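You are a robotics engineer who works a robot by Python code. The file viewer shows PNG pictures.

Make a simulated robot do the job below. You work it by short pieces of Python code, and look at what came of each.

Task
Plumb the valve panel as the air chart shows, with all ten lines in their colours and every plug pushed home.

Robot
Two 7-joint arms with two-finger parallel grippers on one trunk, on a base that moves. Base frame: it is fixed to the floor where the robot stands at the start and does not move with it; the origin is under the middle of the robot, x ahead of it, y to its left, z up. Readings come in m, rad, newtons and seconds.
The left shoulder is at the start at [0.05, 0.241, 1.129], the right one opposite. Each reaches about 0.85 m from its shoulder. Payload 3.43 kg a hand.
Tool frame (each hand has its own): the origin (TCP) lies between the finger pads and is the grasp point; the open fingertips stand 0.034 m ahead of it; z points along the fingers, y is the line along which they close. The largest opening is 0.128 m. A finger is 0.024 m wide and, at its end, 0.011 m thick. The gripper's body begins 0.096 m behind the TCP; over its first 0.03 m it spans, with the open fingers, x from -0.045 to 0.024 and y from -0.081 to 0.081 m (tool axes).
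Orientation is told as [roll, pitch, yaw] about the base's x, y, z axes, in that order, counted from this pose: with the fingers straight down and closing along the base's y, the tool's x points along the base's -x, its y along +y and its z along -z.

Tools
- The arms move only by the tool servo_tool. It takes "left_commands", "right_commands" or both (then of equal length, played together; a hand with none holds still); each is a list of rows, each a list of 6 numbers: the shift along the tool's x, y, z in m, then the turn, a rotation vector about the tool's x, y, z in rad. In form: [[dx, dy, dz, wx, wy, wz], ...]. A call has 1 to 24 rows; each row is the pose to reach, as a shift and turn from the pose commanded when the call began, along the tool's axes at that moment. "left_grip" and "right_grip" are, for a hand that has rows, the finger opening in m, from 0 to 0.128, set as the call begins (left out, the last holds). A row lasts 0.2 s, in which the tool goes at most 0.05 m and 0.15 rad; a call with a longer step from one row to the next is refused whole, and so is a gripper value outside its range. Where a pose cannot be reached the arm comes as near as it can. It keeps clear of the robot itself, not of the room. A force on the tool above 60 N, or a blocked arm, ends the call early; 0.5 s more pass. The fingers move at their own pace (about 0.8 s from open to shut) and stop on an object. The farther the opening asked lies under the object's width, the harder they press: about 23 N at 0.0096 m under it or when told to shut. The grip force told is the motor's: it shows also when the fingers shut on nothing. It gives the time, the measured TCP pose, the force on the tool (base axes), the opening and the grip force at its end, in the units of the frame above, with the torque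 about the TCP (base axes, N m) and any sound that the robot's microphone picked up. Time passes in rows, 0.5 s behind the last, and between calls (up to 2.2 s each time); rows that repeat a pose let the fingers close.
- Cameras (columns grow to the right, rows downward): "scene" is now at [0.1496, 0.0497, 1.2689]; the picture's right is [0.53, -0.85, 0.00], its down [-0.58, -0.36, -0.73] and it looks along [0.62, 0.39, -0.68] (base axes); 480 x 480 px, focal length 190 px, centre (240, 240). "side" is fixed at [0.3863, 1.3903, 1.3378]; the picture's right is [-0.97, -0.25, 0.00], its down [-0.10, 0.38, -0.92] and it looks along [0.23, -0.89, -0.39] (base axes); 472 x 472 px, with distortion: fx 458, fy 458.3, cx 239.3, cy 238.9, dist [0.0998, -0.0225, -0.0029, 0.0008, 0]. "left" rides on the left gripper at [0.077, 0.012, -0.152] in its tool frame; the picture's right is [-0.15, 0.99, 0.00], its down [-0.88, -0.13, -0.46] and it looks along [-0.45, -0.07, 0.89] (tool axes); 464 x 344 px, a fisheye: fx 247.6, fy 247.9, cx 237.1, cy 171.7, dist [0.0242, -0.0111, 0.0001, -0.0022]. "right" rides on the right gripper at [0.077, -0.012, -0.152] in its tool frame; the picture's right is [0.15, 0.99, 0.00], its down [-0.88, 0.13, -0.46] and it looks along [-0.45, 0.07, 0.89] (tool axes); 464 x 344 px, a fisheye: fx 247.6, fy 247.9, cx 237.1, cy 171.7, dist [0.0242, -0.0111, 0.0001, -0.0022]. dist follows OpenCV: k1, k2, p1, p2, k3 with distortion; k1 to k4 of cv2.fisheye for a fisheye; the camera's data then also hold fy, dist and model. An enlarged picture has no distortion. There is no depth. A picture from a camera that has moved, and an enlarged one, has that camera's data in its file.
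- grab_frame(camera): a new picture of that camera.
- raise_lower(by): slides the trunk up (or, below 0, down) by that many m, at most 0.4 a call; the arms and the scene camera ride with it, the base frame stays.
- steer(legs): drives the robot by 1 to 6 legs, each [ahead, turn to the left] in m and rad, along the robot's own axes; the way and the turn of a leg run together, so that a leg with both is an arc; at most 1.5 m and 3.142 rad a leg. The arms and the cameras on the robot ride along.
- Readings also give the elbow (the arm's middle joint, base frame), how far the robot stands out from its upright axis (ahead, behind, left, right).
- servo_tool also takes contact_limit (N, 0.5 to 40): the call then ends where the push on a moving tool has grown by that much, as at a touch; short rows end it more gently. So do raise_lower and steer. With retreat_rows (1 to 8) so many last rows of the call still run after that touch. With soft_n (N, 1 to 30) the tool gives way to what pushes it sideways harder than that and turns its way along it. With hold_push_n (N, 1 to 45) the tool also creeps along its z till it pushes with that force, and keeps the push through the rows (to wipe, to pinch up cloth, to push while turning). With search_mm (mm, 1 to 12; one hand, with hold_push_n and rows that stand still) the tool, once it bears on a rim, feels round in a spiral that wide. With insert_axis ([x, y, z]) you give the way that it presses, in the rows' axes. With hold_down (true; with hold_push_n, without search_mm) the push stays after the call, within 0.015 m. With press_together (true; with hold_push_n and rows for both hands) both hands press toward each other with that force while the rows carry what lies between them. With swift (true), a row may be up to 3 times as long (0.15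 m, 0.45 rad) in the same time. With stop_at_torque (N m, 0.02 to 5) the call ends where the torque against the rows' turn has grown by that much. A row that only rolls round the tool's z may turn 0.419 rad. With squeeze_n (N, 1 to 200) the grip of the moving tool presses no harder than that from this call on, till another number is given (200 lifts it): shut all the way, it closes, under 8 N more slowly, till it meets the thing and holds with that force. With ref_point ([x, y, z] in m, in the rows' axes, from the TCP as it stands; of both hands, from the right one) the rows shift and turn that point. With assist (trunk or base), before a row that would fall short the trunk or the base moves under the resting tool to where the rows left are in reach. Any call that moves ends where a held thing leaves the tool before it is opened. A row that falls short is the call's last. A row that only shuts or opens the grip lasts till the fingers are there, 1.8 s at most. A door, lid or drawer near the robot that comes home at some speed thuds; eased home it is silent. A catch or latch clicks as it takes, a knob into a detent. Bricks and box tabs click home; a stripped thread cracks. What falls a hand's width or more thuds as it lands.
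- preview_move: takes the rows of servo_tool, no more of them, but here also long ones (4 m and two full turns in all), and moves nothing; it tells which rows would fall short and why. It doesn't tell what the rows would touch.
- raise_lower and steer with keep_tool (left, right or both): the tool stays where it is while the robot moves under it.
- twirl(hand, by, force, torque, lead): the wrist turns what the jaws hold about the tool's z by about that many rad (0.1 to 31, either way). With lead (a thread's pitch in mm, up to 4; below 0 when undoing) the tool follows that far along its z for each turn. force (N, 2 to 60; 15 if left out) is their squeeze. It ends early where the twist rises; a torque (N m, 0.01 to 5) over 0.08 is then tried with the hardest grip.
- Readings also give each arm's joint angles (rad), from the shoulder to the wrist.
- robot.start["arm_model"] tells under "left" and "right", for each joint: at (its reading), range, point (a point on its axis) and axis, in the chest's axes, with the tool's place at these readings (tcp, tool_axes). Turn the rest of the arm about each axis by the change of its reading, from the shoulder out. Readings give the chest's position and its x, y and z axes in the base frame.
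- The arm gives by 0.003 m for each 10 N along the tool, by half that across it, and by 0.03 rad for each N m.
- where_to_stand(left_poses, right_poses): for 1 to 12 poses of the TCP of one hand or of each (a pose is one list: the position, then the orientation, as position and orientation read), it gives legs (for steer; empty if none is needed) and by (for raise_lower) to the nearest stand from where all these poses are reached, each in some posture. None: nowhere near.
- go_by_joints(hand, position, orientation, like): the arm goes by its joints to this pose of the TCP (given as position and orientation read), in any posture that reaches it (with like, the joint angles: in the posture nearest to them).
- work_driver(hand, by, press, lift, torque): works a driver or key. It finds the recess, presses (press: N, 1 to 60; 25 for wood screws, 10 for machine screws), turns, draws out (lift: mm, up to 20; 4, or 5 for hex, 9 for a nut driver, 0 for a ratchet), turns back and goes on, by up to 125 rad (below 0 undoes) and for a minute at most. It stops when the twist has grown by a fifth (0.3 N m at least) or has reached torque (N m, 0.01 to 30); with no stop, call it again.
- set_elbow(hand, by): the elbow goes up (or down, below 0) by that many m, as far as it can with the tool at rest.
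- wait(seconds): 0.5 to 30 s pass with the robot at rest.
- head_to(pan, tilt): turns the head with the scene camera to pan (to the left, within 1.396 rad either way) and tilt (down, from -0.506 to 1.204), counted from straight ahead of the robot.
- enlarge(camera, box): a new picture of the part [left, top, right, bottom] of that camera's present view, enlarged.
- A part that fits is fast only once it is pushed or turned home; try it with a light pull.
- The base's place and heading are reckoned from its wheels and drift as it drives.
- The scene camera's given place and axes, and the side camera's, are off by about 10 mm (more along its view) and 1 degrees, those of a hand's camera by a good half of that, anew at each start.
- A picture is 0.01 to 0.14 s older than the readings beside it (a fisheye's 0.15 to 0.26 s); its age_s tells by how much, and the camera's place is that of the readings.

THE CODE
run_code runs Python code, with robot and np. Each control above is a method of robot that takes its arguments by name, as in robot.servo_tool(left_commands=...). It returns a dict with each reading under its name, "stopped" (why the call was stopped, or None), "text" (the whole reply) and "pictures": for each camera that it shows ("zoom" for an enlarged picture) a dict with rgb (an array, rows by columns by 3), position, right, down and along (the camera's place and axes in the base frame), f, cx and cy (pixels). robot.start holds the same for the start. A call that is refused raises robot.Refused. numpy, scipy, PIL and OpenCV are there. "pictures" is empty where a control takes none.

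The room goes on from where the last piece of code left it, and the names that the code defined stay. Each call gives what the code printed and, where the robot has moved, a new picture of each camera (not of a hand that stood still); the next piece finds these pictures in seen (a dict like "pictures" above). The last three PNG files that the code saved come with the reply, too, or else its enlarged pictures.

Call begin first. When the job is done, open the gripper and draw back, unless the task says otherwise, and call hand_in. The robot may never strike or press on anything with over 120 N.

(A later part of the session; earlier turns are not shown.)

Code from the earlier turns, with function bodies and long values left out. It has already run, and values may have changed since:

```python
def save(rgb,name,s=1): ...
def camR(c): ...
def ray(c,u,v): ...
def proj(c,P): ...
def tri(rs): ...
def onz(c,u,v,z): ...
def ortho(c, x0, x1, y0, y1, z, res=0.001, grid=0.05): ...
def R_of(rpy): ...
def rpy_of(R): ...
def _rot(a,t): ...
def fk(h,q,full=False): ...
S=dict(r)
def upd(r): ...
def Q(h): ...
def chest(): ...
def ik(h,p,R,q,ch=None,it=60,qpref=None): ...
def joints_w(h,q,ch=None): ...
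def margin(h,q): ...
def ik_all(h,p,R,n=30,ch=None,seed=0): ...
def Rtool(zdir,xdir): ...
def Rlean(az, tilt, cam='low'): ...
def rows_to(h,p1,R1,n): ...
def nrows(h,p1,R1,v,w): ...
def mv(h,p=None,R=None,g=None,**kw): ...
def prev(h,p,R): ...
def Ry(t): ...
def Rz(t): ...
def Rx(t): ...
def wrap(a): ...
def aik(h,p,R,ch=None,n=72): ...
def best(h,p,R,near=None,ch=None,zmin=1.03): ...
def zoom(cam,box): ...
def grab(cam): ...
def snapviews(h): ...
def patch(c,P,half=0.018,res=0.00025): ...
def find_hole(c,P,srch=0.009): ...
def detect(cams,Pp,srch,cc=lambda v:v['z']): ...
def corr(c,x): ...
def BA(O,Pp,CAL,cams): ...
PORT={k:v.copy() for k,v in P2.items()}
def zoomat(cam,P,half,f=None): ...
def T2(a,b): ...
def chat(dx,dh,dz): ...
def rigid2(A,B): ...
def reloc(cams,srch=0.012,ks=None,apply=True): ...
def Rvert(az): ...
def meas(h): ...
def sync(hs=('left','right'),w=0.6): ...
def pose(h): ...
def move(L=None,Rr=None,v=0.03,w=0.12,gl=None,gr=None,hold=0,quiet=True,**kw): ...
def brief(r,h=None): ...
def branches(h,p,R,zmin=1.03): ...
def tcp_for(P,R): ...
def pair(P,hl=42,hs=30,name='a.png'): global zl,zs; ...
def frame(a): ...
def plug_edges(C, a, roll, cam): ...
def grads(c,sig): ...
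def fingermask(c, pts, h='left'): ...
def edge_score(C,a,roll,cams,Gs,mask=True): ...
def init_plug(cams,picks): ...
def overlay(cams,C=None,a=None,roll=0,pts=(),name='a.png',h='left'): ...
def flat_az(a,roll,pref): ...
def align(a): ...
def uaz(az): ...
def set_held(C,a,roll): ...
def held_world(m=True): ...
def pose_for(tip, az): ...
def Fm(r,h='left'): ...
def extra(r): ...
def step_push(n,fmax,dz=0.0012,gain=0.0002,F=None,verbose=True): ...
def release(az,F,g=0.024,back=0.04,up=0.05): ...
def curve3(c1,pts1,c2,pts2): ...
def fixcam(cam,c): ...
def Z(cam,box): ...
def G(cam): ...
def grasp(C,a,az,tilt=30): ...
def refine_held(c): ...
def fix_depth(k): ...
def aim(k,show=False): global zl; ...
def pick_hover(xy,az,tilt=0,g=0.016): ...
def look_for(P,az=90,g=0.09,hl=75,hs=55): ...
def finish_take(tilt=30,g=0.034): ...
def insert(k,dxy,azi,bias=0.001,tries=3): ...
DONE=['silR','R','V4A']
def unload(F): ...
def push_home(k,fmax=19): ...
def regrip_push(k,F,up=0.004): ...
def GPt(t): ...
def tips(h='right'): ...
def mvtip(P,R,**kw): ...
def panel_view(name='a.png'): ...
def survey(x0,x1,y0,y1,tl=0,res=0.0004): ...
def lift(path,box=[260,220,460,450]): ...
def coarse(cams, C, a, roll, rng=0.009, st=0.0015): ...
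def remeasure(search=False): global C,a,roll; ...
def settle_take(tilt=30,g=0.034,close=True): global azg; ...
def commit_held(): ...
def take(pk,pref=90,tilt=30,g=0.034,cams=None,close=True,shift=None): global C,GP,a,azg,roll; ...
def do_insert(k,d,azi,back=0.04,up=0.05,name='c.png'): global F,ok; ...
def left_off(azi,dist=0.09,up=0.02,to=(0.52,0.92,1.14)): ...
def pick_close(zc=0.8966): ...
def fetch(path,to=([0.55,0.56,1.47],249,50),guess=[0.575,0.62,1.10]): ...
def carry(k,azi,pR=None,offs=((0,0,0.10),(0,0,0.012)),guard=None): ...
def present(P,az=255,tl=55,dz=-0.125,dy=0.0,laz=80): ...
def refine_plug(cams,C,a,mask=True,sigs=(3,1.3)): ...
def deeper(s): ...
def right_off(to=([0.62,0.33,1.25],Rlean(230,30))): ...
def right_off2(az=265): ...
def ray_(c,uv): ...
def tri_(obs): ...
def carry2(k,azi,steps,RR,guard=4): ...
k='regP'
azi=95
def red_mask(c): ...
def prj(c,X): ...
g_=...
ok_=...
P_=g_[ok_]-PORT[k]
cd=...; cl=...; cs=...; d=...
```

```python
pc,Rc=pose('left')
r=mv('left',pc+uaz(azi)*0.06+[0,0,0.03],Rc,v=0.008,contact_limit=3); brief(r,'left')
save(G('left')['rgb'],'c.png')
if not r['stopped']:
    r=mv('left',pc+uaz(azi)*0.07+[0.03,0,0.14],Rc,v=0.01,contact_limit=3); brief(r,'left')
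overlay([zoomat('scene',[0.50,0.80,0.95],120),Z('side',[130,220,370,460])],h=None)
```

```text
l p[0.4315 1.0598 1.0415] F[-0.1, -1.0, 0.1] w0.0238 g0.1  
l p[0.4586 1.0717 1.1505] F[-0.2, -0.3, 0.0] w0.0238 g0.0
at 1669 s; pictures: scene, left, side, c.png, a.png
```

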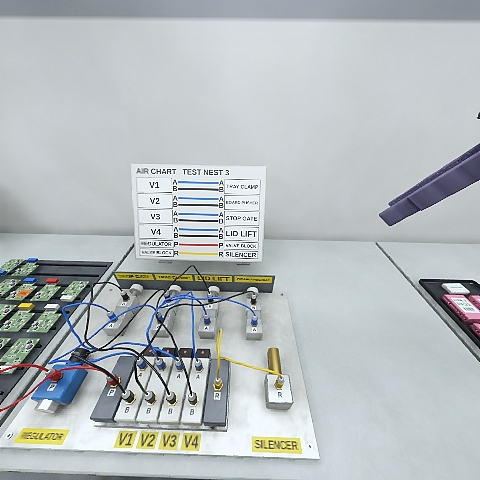

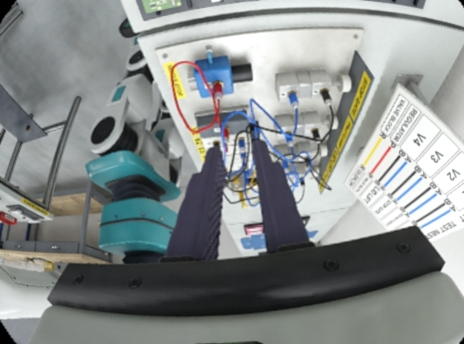

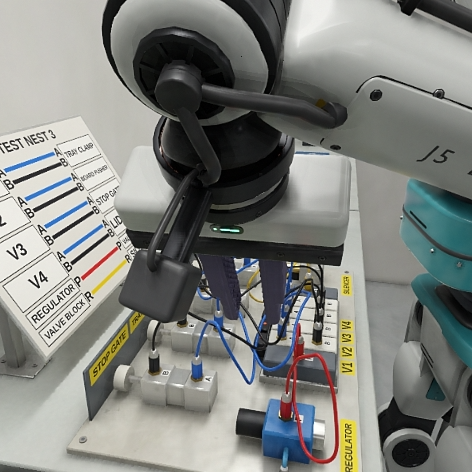

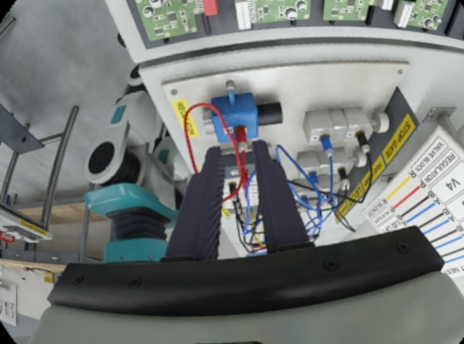

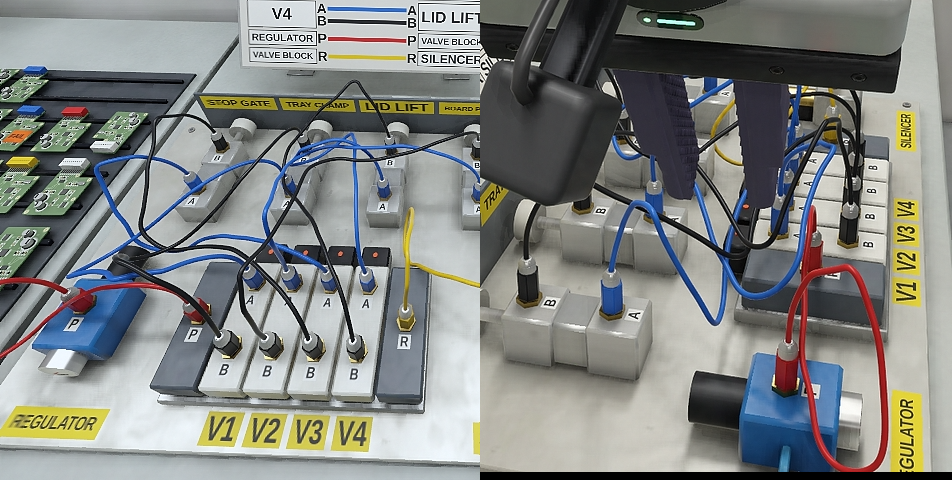

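```python
r=mv('left',[0.48,0.95,1.25],Rlean(90,30),g=0.1,v=0.015); upd(robot.wait(seconds=1))
from PIL import Image, ImageDraw
names=['regP','P','V1A','V2A','V3A','V4A','V1B','V2B','V3B','V4B','stopA','trayA','lidA','bpA','stopB','trayB','lidB','bpB','R','silR']
def montage(cam,names,half,name,sz=280,cols=5):
    f=G(cam); rows=(len(names)+cols-1)//cols; M=Image.new('RGB',(cols*sz,rows*sz))
    for i,n in enumerate(names):
        c=zoomat(cam,PORT[n]+[0,0,0.012],half,f); im=Image.fromarray(c['rgb']).resize((sz,sz),Image.LANCZOS)
        ImageDraw.Draw(im).text((4,4),n,fill=(255,0,255)); M.paste(im,((i%cols)*sz,(i//cols)*sz))
    save(np.array(M),name)
montage('side',names,24,'a.png'); montage('scene',names,17,'b.png')
```

```text
at 1673 s; pictures: scene, left, side, a.png, b.png
```

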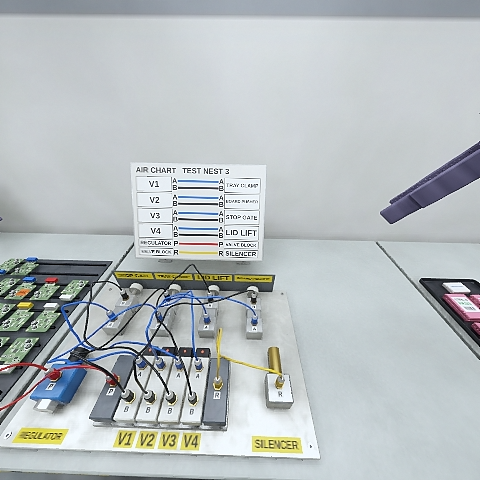

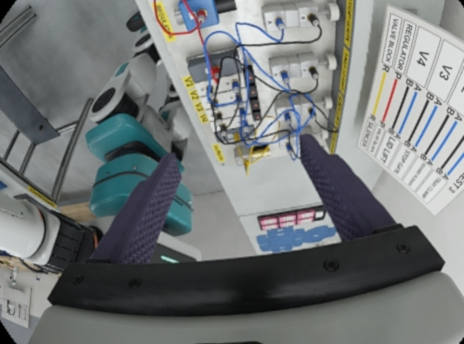

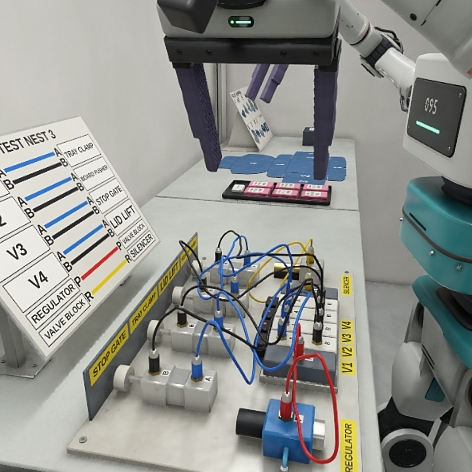

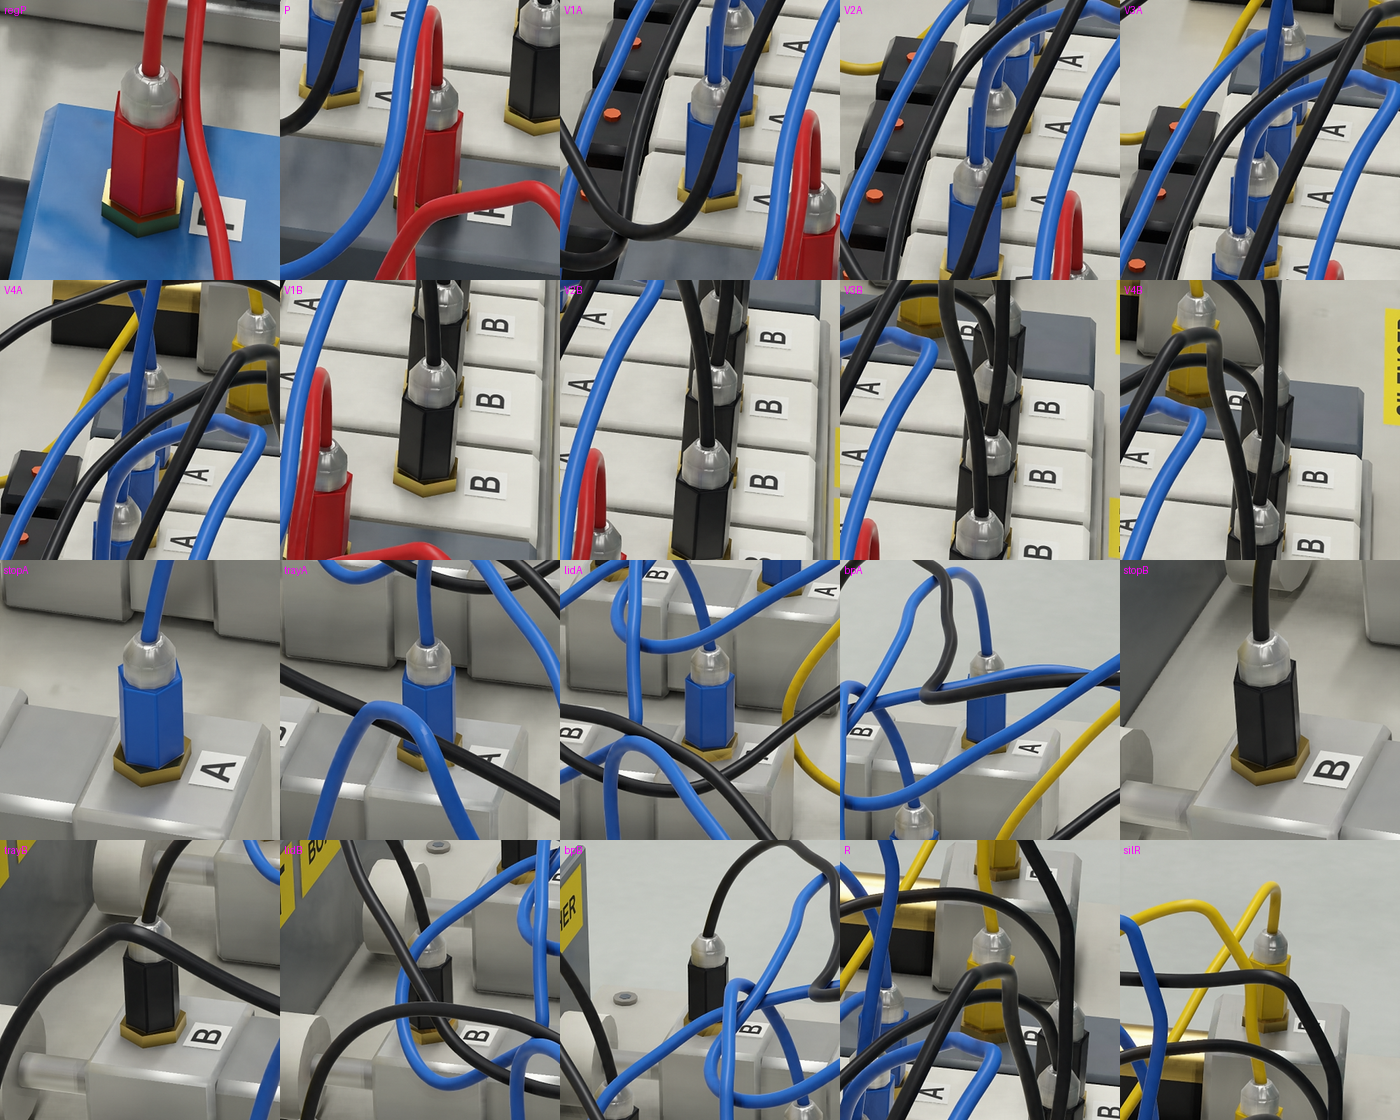

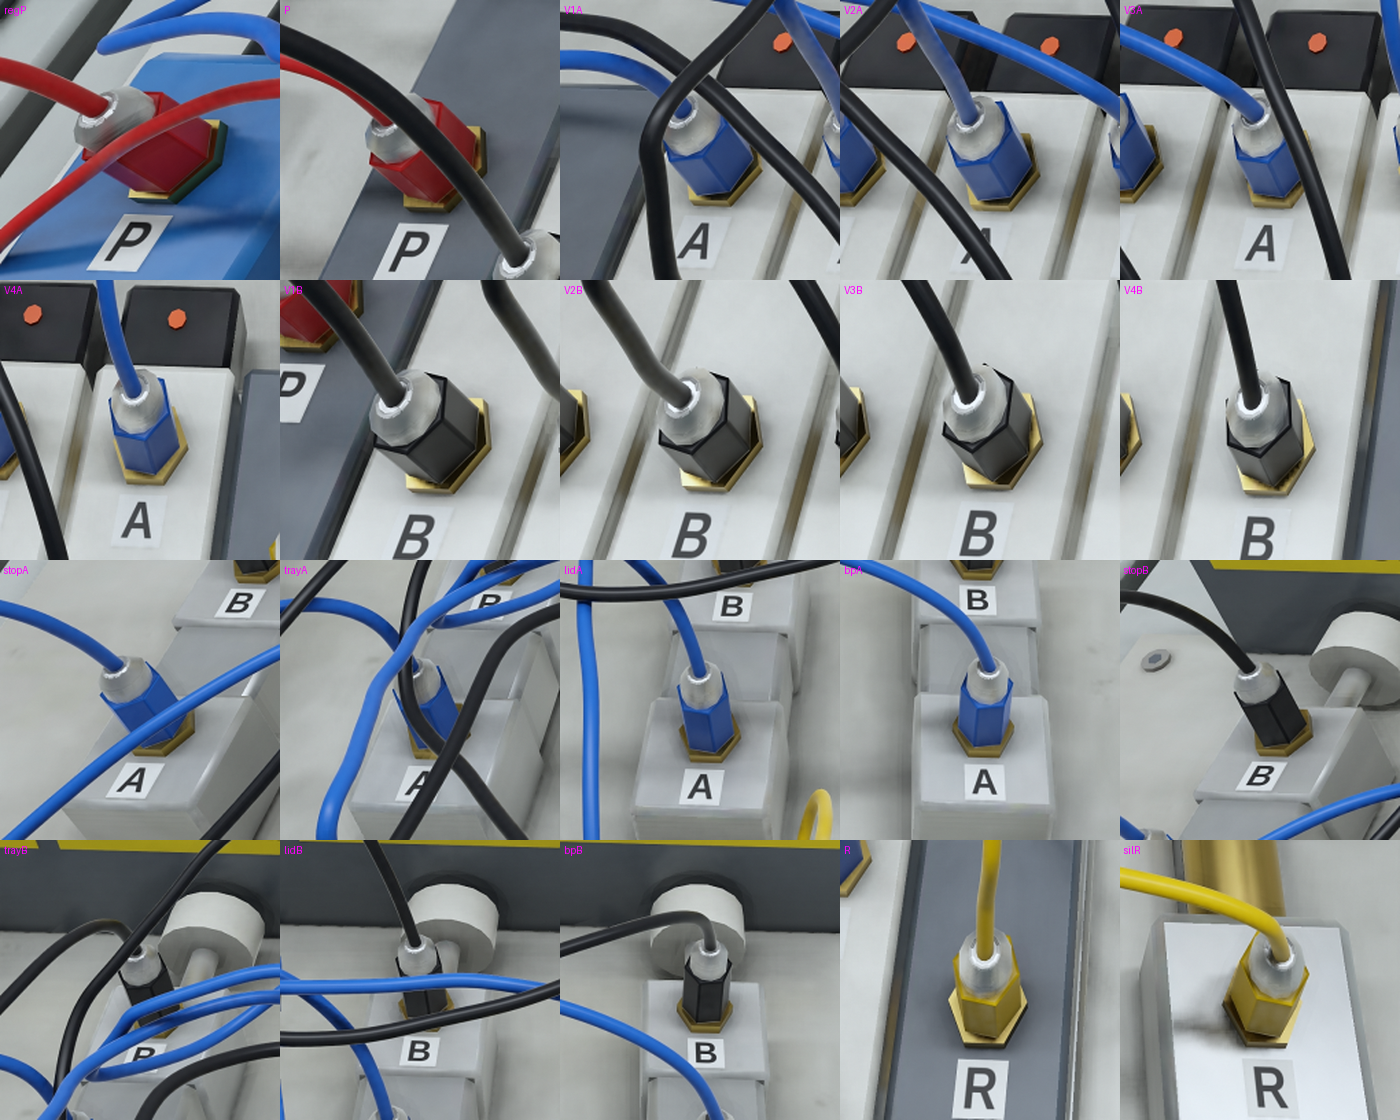

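```python
Rv=Rlean(250,35); pv=[0.46,0.45,1.085]
t=prev('right',pv,Rv); print(t)
if 'every row' in t:
    r=mv('right',pv,Rv,g=0.128,v=0.015,hold=2); brief(r,'right'); upd(robot.wait(seconds=1))
    montage('right',['silR','R','V4B','V3B','V2B','V1B','V4A','V3A','V2A','V1A','P','bpA','bpB','lidA','lidB'],20,'a.png')
save(Z('scene',[120,150,280,310])['rgb'],'b.png')
```

```text
right hand would fall short: row 6, 7, 8 (row 6: joint 4 at its end (1 is at the shoulder); short by 0.022 m and 0.035 rad; the last pose is in reach with the trunk moved by -0.15 m; with assist the robot looks for a place from which the rows are in reach)
at 1673 s; pictures: scene, side, b.png
```

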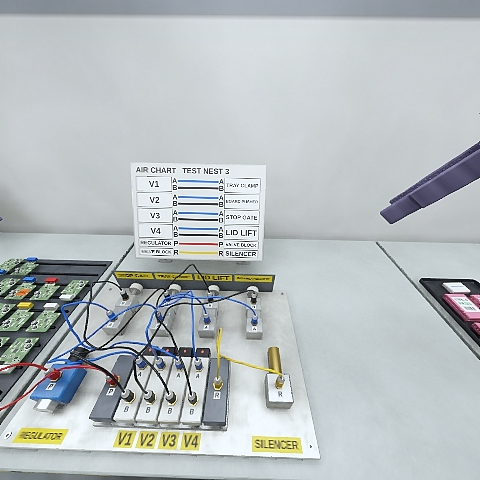

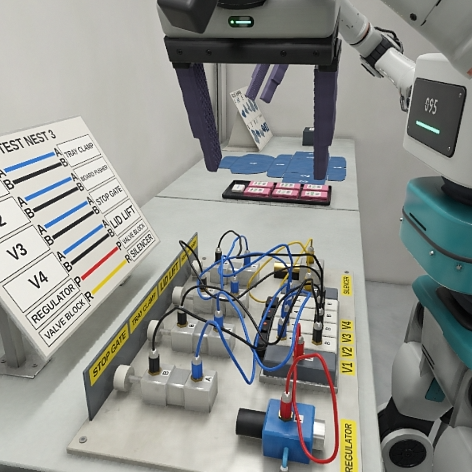

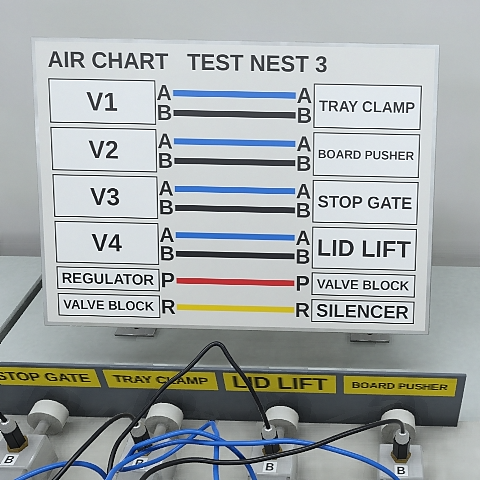

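```python
for pv,az_ in (([0.52,0.46,1.07],265),([0.55,0.46,1.07],275),([0.58,0.45,1.07],285)):
    Rv=Rlean(az_,32); t=prev('right',pv,Rv); print(pv,t[:100])
    if 'every row' in t:
        r=mv('right',pv,Rv,g=0.128,v=0.015,hold=2); brief(r,'right'); upd(robot.wait(seconds=1))
        montage('right',['silR','R','V4B','V3B','V2B','V1B','V4A','V3A','V2A','V1A','P','bpA','bpB','lidA','lidB'],20,'a.png'); break
```

```text
[0.52, 0.46, 1.07] every row is in reach
r p[0.5201 0.4591 1.0733] F[-0.1, 0.3, 1.0] w0.1278 g0.1  ['right_mean force: [0.04, 0.69, 0.06]']
at 1678 s; pictures: scene, right, side, a.png
```

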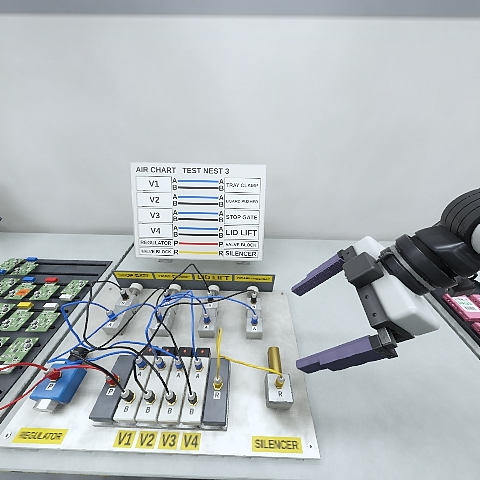

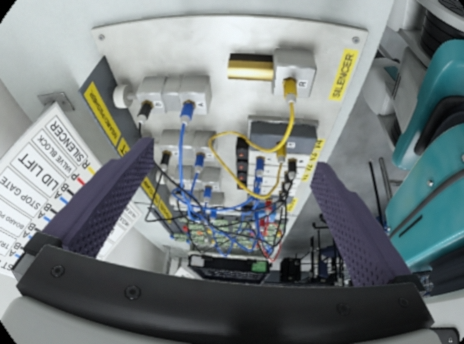

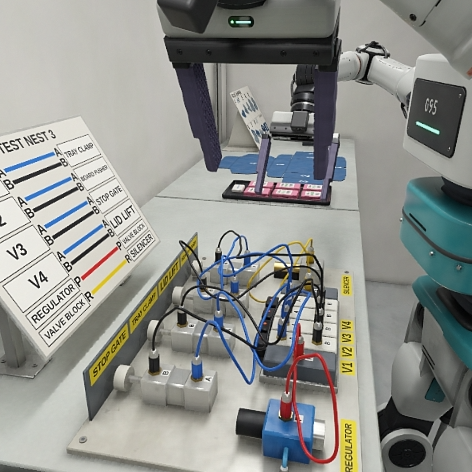

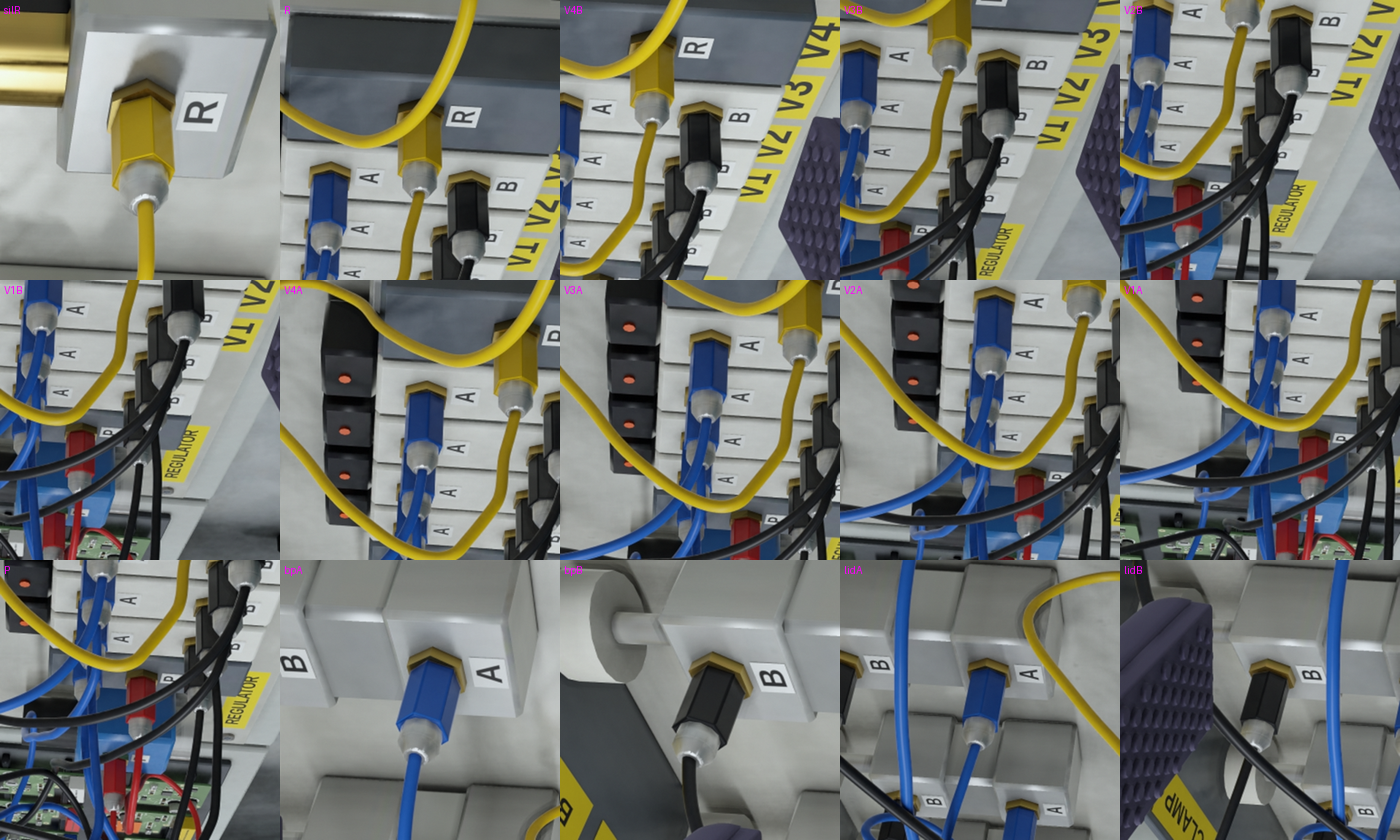

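```python
montage('right',['V4B','V4A','silR','lidA','lidB','R'],11,'a.png',sz=400,cols=3)
r=mv('right',[0.56,0.33,1.22],Rlean(240,25),g=0.128,v=0.015); brief(r,'right')
r=mv('left',[0.47,1.02,1.28],Rlean(100,25),g=0.128,v=0.015); brief(r,'left')
upd(robot.wait(seconds=3)); print(S['text'][-300:])
save(zoomat('scene',[0.52,0.74,0.93],165)['rgb'],'b.png')
```

```text
r p[0.5611 0.3291 1.2222] F[0.6, -0.1, 0.4] w0.1278 g0.0  
l p[0.4678 1.0198 1.2798] F[-0.8, 0.2, 0.2] w0.1275 g0.1  
0.3631, 0.0341, 1.2749]
trunk travel left (down, up): [-0.4, 0.001]
robot x, y, heading: [0.1496, 0.5468, 0.25]
stands out: [0.513, 0.28, 0.563, 0.611]
chest position: [0.1493, 0.5442, 1.2289]
chest axes: [[0.9685, 0.2491, 0.0], [-0.2491, 0.9685, 0.0], [0.0, 0.0, 1.0]]
head pan, tilt: [-0.15, 0.649]
at 1685 s; pictures: scene, right, left, side, a.png, b.png
```

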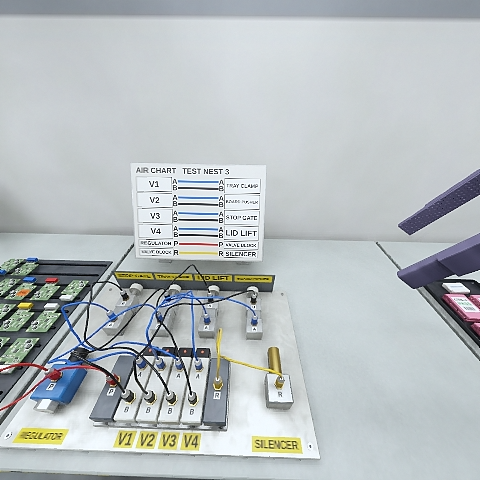

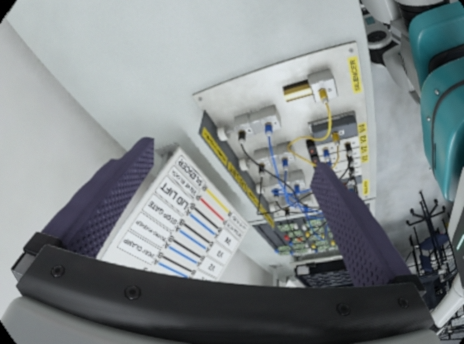

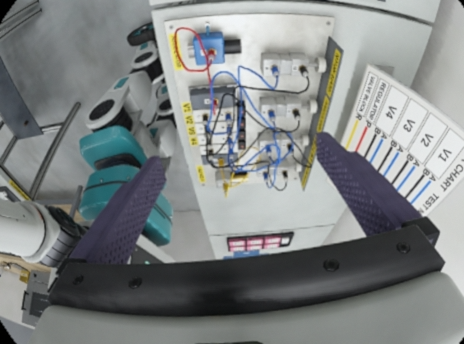

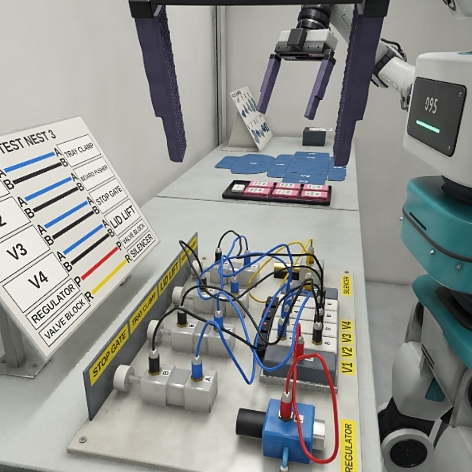

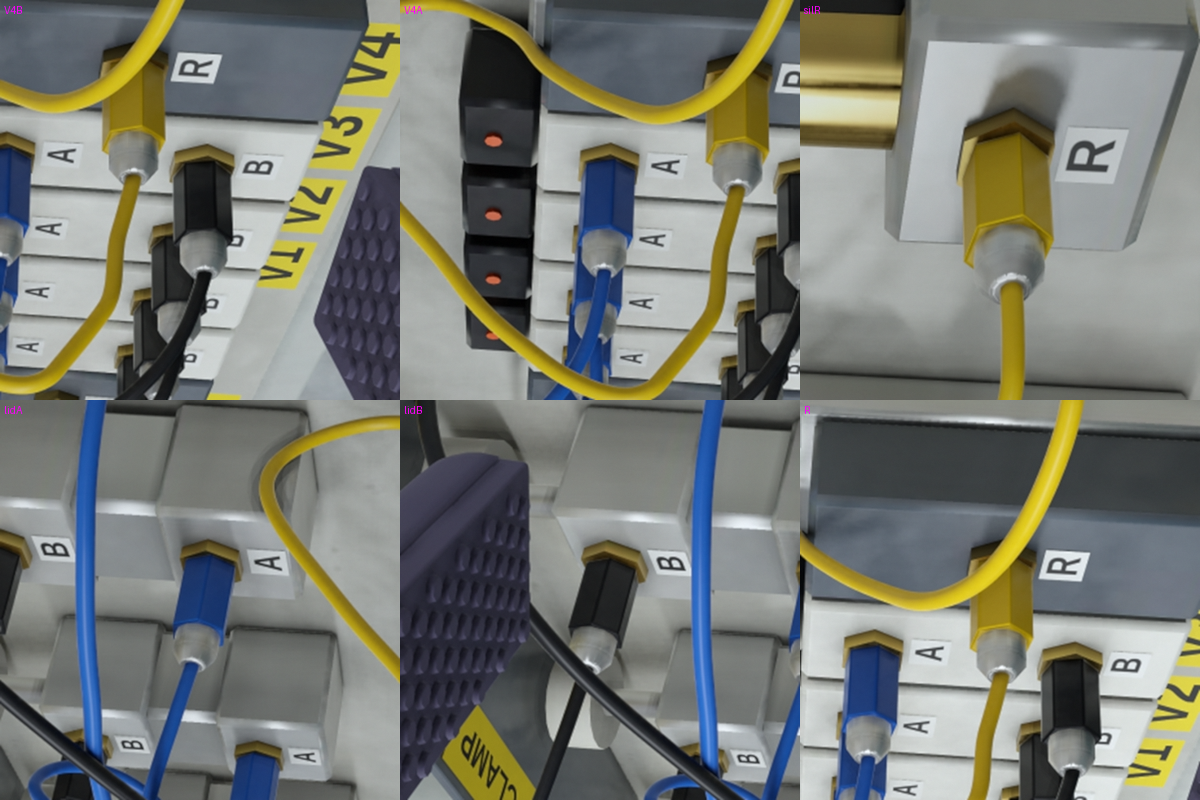

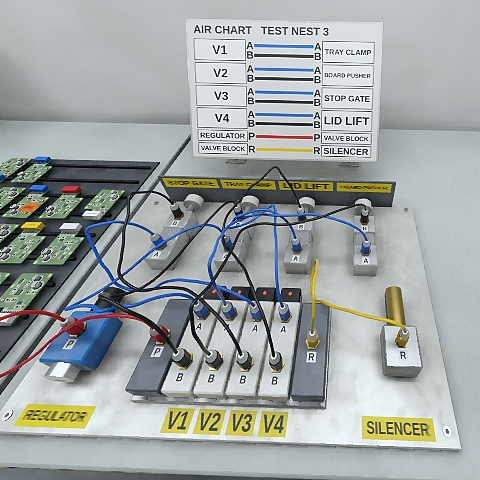

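Request:
hand_in()

```text
Handed in.
```

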